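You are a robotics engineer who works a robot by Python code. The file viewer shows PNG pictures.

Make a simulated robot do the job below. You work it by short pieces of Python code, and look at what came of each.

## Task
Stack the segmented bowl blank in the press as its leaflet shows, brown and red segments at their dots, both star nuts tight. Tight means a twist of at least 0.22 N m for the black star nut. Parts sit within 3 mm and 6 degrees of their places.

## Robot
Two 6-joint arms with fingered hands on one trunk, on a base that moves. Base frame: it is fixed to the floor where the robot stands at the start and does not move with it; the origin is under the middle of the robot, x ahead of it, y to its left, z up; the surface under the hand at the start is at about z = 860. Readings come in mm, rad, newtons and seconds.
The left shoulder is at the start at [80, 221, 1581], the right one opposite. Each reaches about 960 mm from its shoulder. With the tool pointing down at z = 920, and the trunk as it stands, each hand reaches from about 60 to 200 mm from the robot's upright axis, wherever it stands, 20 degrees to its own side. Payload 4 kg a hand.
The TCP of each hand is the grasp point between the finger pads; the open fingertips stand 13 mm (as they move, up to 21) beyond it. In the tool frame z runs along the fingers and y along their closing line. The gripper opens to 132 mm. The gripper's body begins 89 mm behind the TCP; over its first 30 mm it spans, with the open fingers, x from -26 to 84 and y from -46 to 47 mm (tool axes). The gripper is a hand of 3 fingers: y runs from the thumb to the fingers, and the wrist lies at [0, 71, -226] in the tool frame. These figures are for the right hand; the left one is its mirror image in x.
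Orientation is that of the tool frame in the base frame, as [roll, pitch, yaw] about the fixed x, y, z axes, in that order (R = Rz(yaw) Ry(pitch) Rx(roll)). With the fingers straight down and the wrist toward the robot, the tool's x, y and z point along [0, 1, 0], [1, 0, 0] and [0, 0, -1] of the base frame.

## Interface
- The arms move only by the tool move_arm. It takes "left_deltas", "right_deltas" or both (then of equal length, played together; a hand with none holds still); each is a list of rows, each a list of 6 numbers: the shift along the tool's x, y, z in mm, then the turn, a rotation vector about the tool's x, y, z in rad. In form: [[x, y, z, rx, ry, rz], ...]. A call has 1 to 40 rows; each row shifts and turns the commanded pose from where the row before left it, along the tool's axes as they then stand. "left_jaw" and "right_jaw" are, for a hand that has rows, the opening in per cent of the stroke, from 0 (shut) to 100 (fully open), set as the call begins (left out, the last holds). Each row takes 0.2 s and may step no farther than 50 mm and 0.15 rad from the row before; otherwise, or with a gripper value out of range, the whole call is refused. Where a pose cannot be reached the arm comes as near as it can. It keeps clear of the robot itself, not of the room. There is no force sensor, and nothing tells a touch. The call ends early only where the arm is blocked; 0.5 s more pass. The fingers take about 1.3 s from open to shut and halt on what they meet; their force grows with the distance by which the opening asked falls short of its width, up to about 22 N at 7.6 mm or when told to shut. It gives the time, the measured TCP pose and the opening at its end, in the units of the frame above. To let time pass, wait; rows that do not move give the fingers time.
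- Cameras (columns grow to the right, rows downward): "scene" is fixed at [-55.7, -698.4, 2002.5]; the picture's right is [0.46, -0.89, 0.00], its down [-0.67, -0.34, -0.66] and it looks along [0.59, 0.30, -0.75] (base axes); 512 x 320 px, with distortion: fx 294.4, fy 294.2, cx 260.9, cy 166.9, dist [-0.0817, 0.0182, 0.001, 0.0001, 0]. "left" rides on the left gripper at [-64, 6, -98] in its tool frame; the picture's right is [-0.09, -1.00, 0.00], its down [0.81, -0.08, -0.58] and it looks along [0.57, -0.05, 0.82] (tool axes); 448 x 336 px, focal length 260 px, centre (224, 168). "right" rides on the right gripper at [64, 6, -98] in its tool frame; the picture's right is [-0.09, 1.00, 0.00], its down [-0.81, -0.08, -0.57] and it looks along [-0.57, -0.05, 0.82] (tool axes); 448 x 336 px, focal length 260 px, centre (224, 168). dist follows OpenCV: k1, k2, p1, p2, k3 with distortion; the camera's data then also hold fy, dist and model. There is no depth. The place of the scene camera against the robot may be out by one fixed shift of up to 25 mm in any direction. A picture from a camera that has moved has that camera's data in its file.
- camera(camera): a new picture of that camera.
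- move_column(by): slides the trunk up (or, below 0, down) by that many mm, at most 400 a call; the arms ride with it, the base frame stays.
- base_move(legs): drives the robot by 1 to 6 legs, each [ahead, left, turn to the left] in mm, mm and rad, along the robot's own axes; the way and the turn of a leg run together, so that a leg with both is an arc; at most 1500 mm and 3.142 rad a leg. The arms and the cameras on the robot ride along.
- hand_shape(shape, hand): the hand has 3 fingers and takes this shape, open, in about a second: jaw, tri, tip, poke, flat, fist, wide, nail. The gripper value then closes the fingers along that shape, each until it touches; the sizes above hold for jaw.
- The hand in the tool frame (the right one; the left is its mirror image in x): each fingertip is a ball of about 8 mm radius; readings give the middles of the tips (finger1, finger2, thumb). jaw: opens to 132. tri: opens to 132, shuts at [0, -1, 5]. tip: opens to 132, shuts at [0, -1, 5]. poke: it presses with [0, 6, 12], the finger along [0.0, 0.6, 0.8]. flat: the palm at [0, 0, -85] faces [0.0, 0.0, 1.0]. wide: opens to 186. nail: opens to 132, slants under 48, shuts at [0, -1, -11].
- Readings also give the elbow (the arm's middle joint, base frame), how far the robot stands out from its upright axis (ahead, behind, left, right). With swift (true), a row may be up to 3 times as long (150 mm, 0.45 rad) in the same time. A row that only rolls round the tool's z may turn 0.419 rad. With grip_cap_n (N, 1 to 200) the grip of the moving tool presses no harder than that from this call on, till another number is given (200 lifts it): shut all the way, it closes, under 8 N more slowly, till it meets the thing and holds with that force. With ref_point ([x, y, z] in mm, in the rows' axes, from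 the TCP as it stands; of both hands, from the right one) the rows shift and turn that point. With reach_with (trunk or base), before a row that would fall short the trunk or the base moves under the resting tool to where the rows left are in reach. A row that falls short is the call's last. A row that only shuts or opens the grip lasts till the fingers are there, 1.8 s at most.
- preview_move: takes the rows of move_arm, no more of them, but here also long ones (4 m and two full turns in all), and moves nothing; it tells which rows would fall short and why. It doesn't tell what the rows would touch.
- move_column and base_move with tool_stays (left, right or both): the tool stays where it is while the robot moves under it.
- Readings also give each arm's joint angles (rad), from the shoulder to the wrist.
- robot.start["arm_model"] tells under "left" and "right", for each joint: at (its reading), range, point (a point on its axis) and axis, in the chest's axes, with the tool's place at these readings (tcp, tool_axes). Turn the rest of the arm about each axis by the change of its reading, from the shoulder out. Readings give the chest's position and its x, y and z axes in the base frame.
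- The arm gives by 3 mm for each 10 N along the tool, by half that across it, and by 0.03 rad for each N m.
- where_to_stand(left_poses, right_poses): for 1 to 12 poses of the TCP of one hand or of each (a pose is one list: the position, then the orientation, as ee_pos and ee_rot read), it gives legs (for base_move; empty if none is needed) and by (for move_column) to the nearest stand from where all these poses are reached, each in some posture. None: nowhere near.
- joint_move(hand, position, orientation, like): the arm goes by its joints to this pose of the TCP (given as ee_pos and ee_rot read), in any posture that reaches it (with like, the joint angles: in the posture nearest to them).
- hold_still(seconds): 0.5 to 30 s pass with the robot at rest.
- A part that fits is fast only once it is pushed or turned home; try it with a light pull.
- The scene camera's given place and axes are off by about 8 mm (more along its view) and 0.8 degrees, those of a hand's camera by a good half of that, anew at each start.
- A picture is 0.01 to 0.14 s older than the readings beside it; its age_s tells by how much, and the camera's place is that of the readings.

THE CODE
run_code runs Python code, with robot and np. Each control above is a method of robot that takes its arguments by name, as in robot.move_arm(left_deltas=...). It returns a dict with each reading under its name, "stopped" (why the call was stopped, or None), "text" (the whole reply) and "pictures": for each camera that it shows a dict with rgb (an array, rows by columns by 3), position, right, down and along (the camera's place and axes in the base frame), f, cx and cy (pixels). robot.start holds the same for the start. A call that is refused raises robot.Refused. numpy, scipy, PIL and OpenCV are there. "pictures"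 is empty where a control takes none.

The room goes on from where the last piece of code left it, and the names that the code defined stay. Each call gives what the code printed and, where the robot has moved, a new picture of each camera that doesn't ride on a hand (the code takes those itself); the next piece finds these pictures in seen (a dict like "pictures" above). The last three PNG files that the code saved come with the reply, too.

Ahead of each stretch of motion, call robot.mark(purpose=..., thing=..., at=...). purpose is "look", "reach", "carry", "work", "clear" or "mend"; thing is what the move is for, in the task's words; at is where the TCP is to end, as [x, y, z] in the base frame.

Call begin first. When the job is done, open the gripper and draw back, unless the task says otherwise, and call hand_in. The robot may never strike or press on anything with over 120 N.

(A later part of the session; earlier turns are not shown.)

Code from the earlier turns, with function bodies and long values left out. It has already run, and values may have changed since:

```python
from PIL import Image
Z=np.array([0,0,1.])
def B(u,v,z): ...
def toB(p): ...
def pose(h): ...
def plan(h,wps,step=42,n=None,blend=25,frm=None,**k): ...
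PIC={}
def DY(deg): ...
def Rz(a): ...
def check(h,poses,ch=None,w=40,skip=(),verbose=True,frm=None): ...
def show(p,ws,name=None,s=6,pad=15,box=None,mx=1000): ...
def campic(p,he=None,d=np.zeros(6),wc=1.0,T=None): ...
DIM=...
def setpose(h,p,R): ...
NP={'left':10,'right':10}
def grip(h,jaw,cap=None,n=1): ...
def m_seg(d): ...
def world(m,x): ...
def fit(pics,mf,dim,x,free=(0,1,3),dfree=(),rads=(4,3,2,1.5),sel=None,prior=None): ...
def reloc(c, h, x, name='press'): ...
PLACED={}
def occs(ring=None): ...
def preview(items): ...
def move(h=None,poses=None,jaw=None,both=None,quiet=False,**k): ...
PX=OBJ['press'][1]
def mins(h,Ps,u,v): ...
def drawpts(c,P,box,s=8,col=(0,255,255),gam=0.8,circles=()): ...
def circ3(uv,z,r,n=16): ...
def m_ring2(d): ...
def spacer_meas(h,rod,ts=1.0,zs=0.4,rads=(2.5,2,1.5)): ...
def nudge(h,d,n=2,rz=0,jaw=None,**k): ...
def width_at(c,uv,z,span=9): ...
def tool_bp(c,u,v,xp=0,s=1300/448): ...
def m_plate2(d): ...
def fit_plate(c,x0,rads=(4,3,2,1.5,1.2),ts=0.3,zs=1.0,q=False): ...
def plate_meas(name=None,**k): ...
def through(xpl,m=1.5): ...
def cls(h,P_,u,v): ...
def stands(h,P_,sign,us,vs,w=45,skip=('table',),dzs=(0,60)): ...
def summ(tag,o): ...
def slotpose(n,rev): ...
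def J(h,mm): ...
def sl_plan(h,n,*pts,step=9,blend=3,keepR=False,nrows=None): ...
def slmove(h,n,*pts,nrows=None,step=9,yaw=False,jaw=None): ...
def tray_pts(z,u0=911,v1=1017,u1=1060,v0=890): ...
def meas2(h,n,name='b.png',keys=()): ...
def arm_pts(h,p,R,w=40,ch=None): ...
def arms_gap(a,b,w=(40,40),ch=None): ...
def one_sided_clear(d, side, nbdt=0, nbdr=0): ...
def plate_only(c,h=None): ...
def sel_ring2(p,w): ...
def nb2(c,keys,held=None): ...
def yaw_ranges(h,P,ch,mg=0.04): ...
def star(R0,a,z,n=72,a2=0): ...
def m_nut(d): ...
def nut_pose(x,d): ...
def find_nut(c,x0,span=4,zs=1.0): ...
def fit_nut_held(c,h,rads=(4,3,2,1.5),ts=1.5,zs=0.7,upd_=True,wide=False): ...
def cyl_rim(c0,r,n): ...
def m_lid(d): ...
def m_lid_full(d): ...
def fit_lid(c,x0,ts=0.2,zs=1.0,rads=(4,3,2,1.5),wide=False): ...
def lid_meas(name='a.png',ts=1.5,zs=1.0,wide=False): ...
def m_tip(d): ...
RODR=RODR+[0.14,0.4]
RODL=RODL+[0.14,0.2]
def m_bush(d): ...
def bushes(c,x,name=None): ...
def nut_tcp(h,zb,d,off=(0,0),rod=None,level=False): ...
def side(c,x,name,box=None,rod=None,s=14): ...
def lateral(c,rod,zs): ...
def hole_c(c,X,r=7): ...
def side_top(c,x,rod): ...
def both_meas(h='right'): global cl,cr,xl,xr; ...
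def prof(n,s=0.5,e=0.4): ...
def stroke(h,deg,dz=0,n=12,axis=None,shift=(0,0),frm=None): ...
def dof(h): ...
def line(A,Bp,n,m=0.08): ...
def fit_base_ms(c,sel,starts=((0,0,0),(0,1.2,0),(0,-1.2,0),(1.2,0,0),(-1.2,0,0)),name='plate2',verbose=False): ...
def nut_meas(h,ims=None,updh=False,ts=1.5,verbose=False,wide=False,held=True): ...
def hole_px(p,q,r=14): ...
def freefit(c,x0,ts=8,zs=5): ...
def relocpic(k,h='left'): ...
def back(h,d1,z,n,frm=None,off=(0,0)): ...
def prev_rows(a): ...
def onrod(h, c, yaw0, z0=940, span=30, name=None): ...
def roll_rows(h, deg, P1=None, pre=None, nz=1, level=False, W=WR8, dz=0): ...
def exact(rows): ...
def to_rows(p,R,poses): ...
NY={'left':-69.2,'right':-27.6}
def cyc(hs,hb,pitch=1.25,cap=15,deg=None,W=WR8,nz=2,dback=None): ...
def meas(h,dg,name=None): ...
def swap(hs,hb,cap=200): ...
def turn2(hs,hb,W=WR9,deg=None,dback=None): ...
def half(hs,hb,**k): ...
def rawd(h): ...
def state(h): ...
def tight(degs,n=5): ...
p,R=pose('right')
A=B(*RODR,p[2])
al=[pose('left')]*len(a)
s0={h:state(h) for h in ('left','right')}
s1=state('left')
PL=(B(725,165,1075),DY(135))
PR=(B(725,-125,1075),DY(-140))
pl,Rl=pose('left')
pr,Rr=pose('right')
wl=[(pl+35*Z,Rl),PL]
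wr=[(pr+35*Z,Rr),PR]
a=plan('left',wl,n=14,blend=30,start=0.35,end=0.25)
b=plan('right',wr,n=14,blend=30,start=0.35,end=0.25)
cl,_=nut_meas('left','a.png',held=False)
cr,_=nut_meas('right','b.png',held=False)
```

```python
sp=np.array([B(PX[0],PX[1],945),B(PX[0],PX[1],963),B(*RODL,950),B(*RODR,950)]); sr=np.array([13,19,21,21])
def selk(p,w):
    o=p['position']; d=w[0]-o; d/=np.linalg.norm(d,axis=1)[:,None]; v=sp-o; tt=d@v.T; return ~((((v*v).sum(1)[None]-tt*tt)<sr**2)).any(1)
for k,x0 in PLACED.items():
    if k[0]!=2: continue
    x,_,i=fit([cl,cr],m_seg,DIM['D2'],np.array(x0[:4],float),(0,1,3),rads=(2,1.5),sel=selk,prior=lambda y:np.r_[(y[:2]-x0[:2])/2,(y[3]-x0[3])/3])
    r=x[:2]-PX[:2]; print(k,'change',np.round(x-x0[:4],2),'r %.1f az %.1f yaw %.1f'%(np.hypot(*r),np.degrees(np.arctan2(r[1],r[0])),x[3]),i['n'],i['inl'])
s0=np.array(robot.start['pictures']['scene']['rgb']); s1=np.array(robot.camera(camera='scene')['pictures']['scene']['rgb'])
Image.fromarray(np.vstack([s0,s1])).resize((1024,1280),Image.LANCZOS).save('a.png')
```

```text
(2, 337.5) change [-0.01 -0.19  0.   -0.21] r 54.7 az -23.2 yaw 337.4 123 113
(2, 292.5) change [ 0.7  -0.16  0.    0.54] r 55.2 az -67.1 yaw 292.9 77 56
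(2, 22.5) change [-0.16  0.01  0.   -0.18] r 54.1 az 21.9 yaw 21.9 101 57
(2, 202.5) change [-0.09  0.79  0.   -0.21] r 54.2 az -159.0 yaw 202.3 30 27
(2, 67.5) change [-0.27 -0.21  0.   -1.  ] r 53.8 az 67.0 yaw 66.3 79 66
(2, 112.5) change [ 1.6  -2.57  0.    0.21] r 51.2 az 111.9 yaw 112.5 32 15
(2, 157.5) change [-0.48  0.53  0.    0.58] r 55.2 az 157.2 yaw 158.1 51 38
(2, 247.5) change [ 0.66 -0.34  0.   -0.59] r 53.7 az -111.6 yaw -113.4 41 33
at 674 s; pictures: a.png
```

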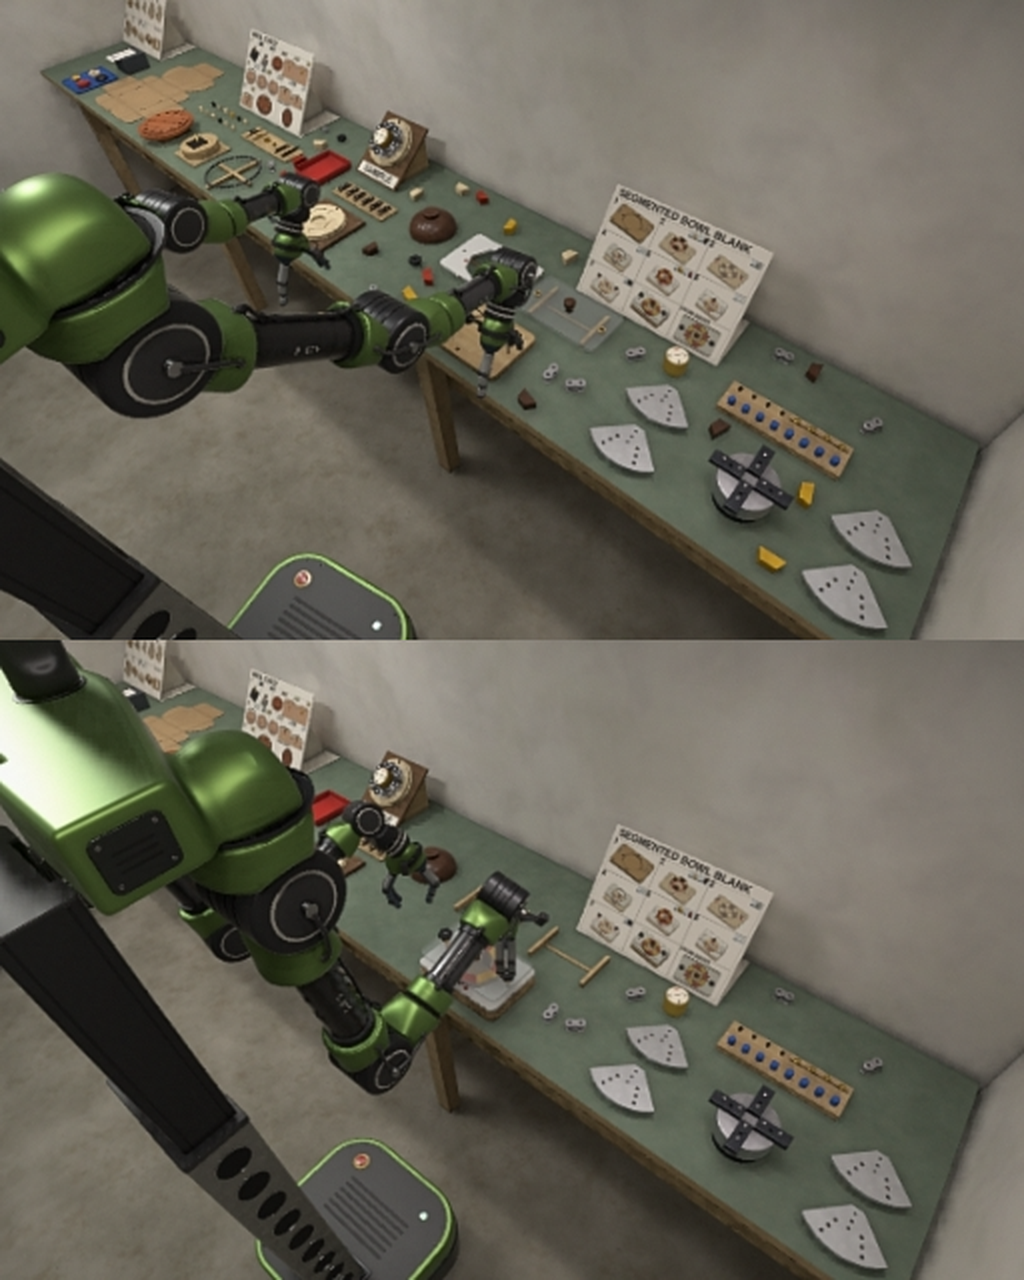

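```python
x0=np.array(PLACED[(2,112.5)][:4],float); print(x0, np.hypot(*(x0[:2]-PX[:2])))
ims=[]
for k in range(NP['left']-4,NP['left']):
    nm='l%d'%k; c=campic(PIC[nm],wc=0.5); c['occ']=occs(); xp,ip=fit_base_ms(c,selk); keep=pose('left'); c=reloc(c,'left',xp,'plate2'); setpose('left',*keep)
    x,_,i=fit([c],m_seg,DIM['D2'],x0.copy(),(0,1,3),rads=(3,2,1.5),sel=selk,prior=lambda y:np.r_[(y[:2]-x0[:2])/3,(y[3]-x0[3])/3])
    r=x[:2]-PX[:2]; print(nm,'change',np.round(x-x0,2),'r %.1f az %.1f yaw %.1f'%(np.hypot(*r),np.degrees(np.arctan2(r[1],r[0])),x[3]),i['n'],i['inl'])
show(c,[world(m_seg(DIM['D2']),x)],name='a.png',box=(250,20,448,200),mx=1100);
```

```text
[749.942  69.793 899.027 112.31 ] 54.18733255922658
  plate off [-1.064 -0.159  0.265  0.012 -0.001 -0.008] 99 51.94015061311437 0.29
l148 change [0.91 0.99 0.   0.25] r 54.8 az 111.2 yaw 112.6 16 12
  plate off [-0.505  0.665  0.462  0.028  0.011 -0.003] 93 61.30239483566017 0.31
l149 change [1.08 1.05 0.   0.21] r 54.8 az 111.0 yaw 112.5 16 15
  plate off [-0.088 -1.07  -0.185  0.044  0.013 -0.007] 115 65.97110772753793 0.24
l150 change [-1.78 -0.27  0.    0.52] r 54.6 az 114.3 yaw 112.8 38 28
  plate off [-0.895  0.54   0.153  0.036  0.01  -0.009] 122 62.36761154005206 0.24
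l151 change [-0.96  0.11  0.   -1.27] r 54.7 az 113.3 yaw 111.0 34 27
at 674 s; pictures: a.png
```

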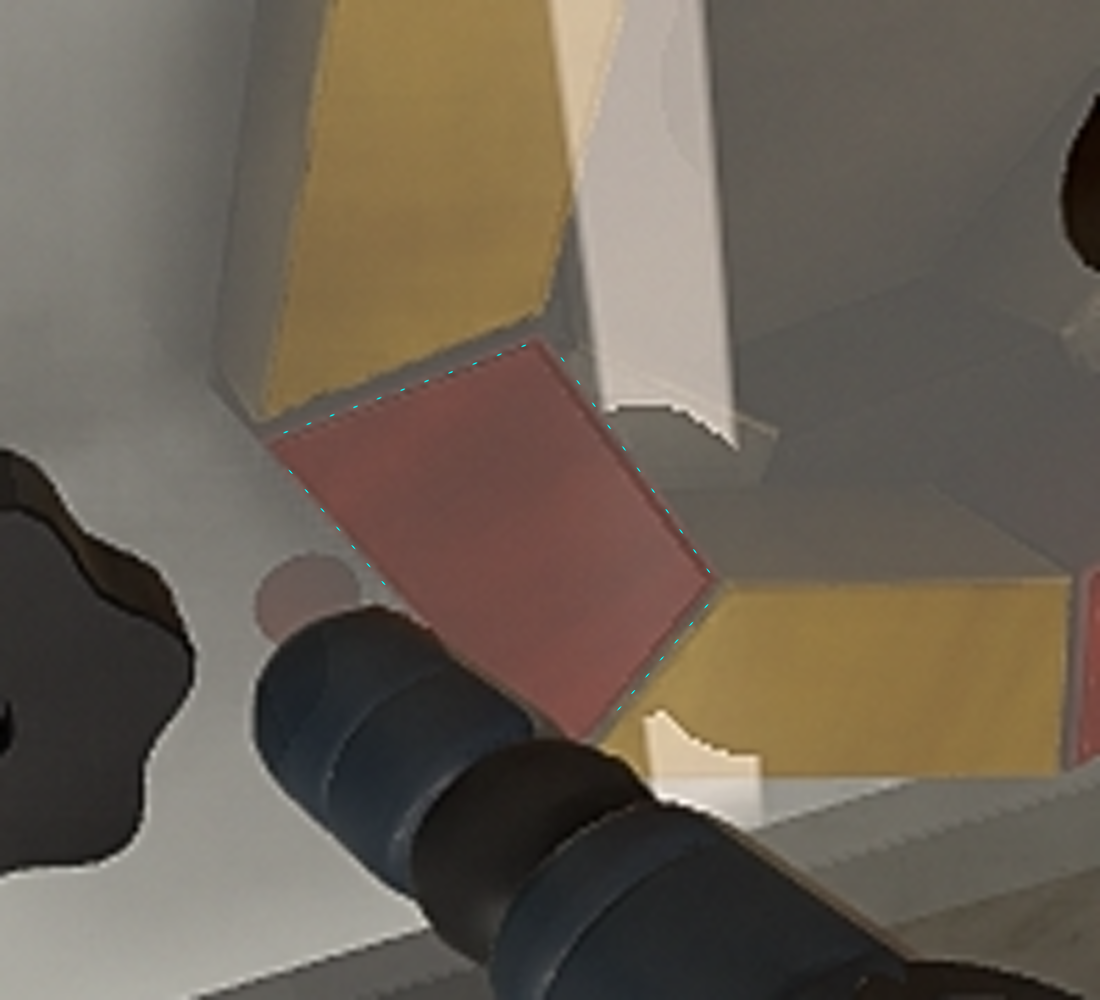

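Request:
hand_in()

```text
Handed in.
```

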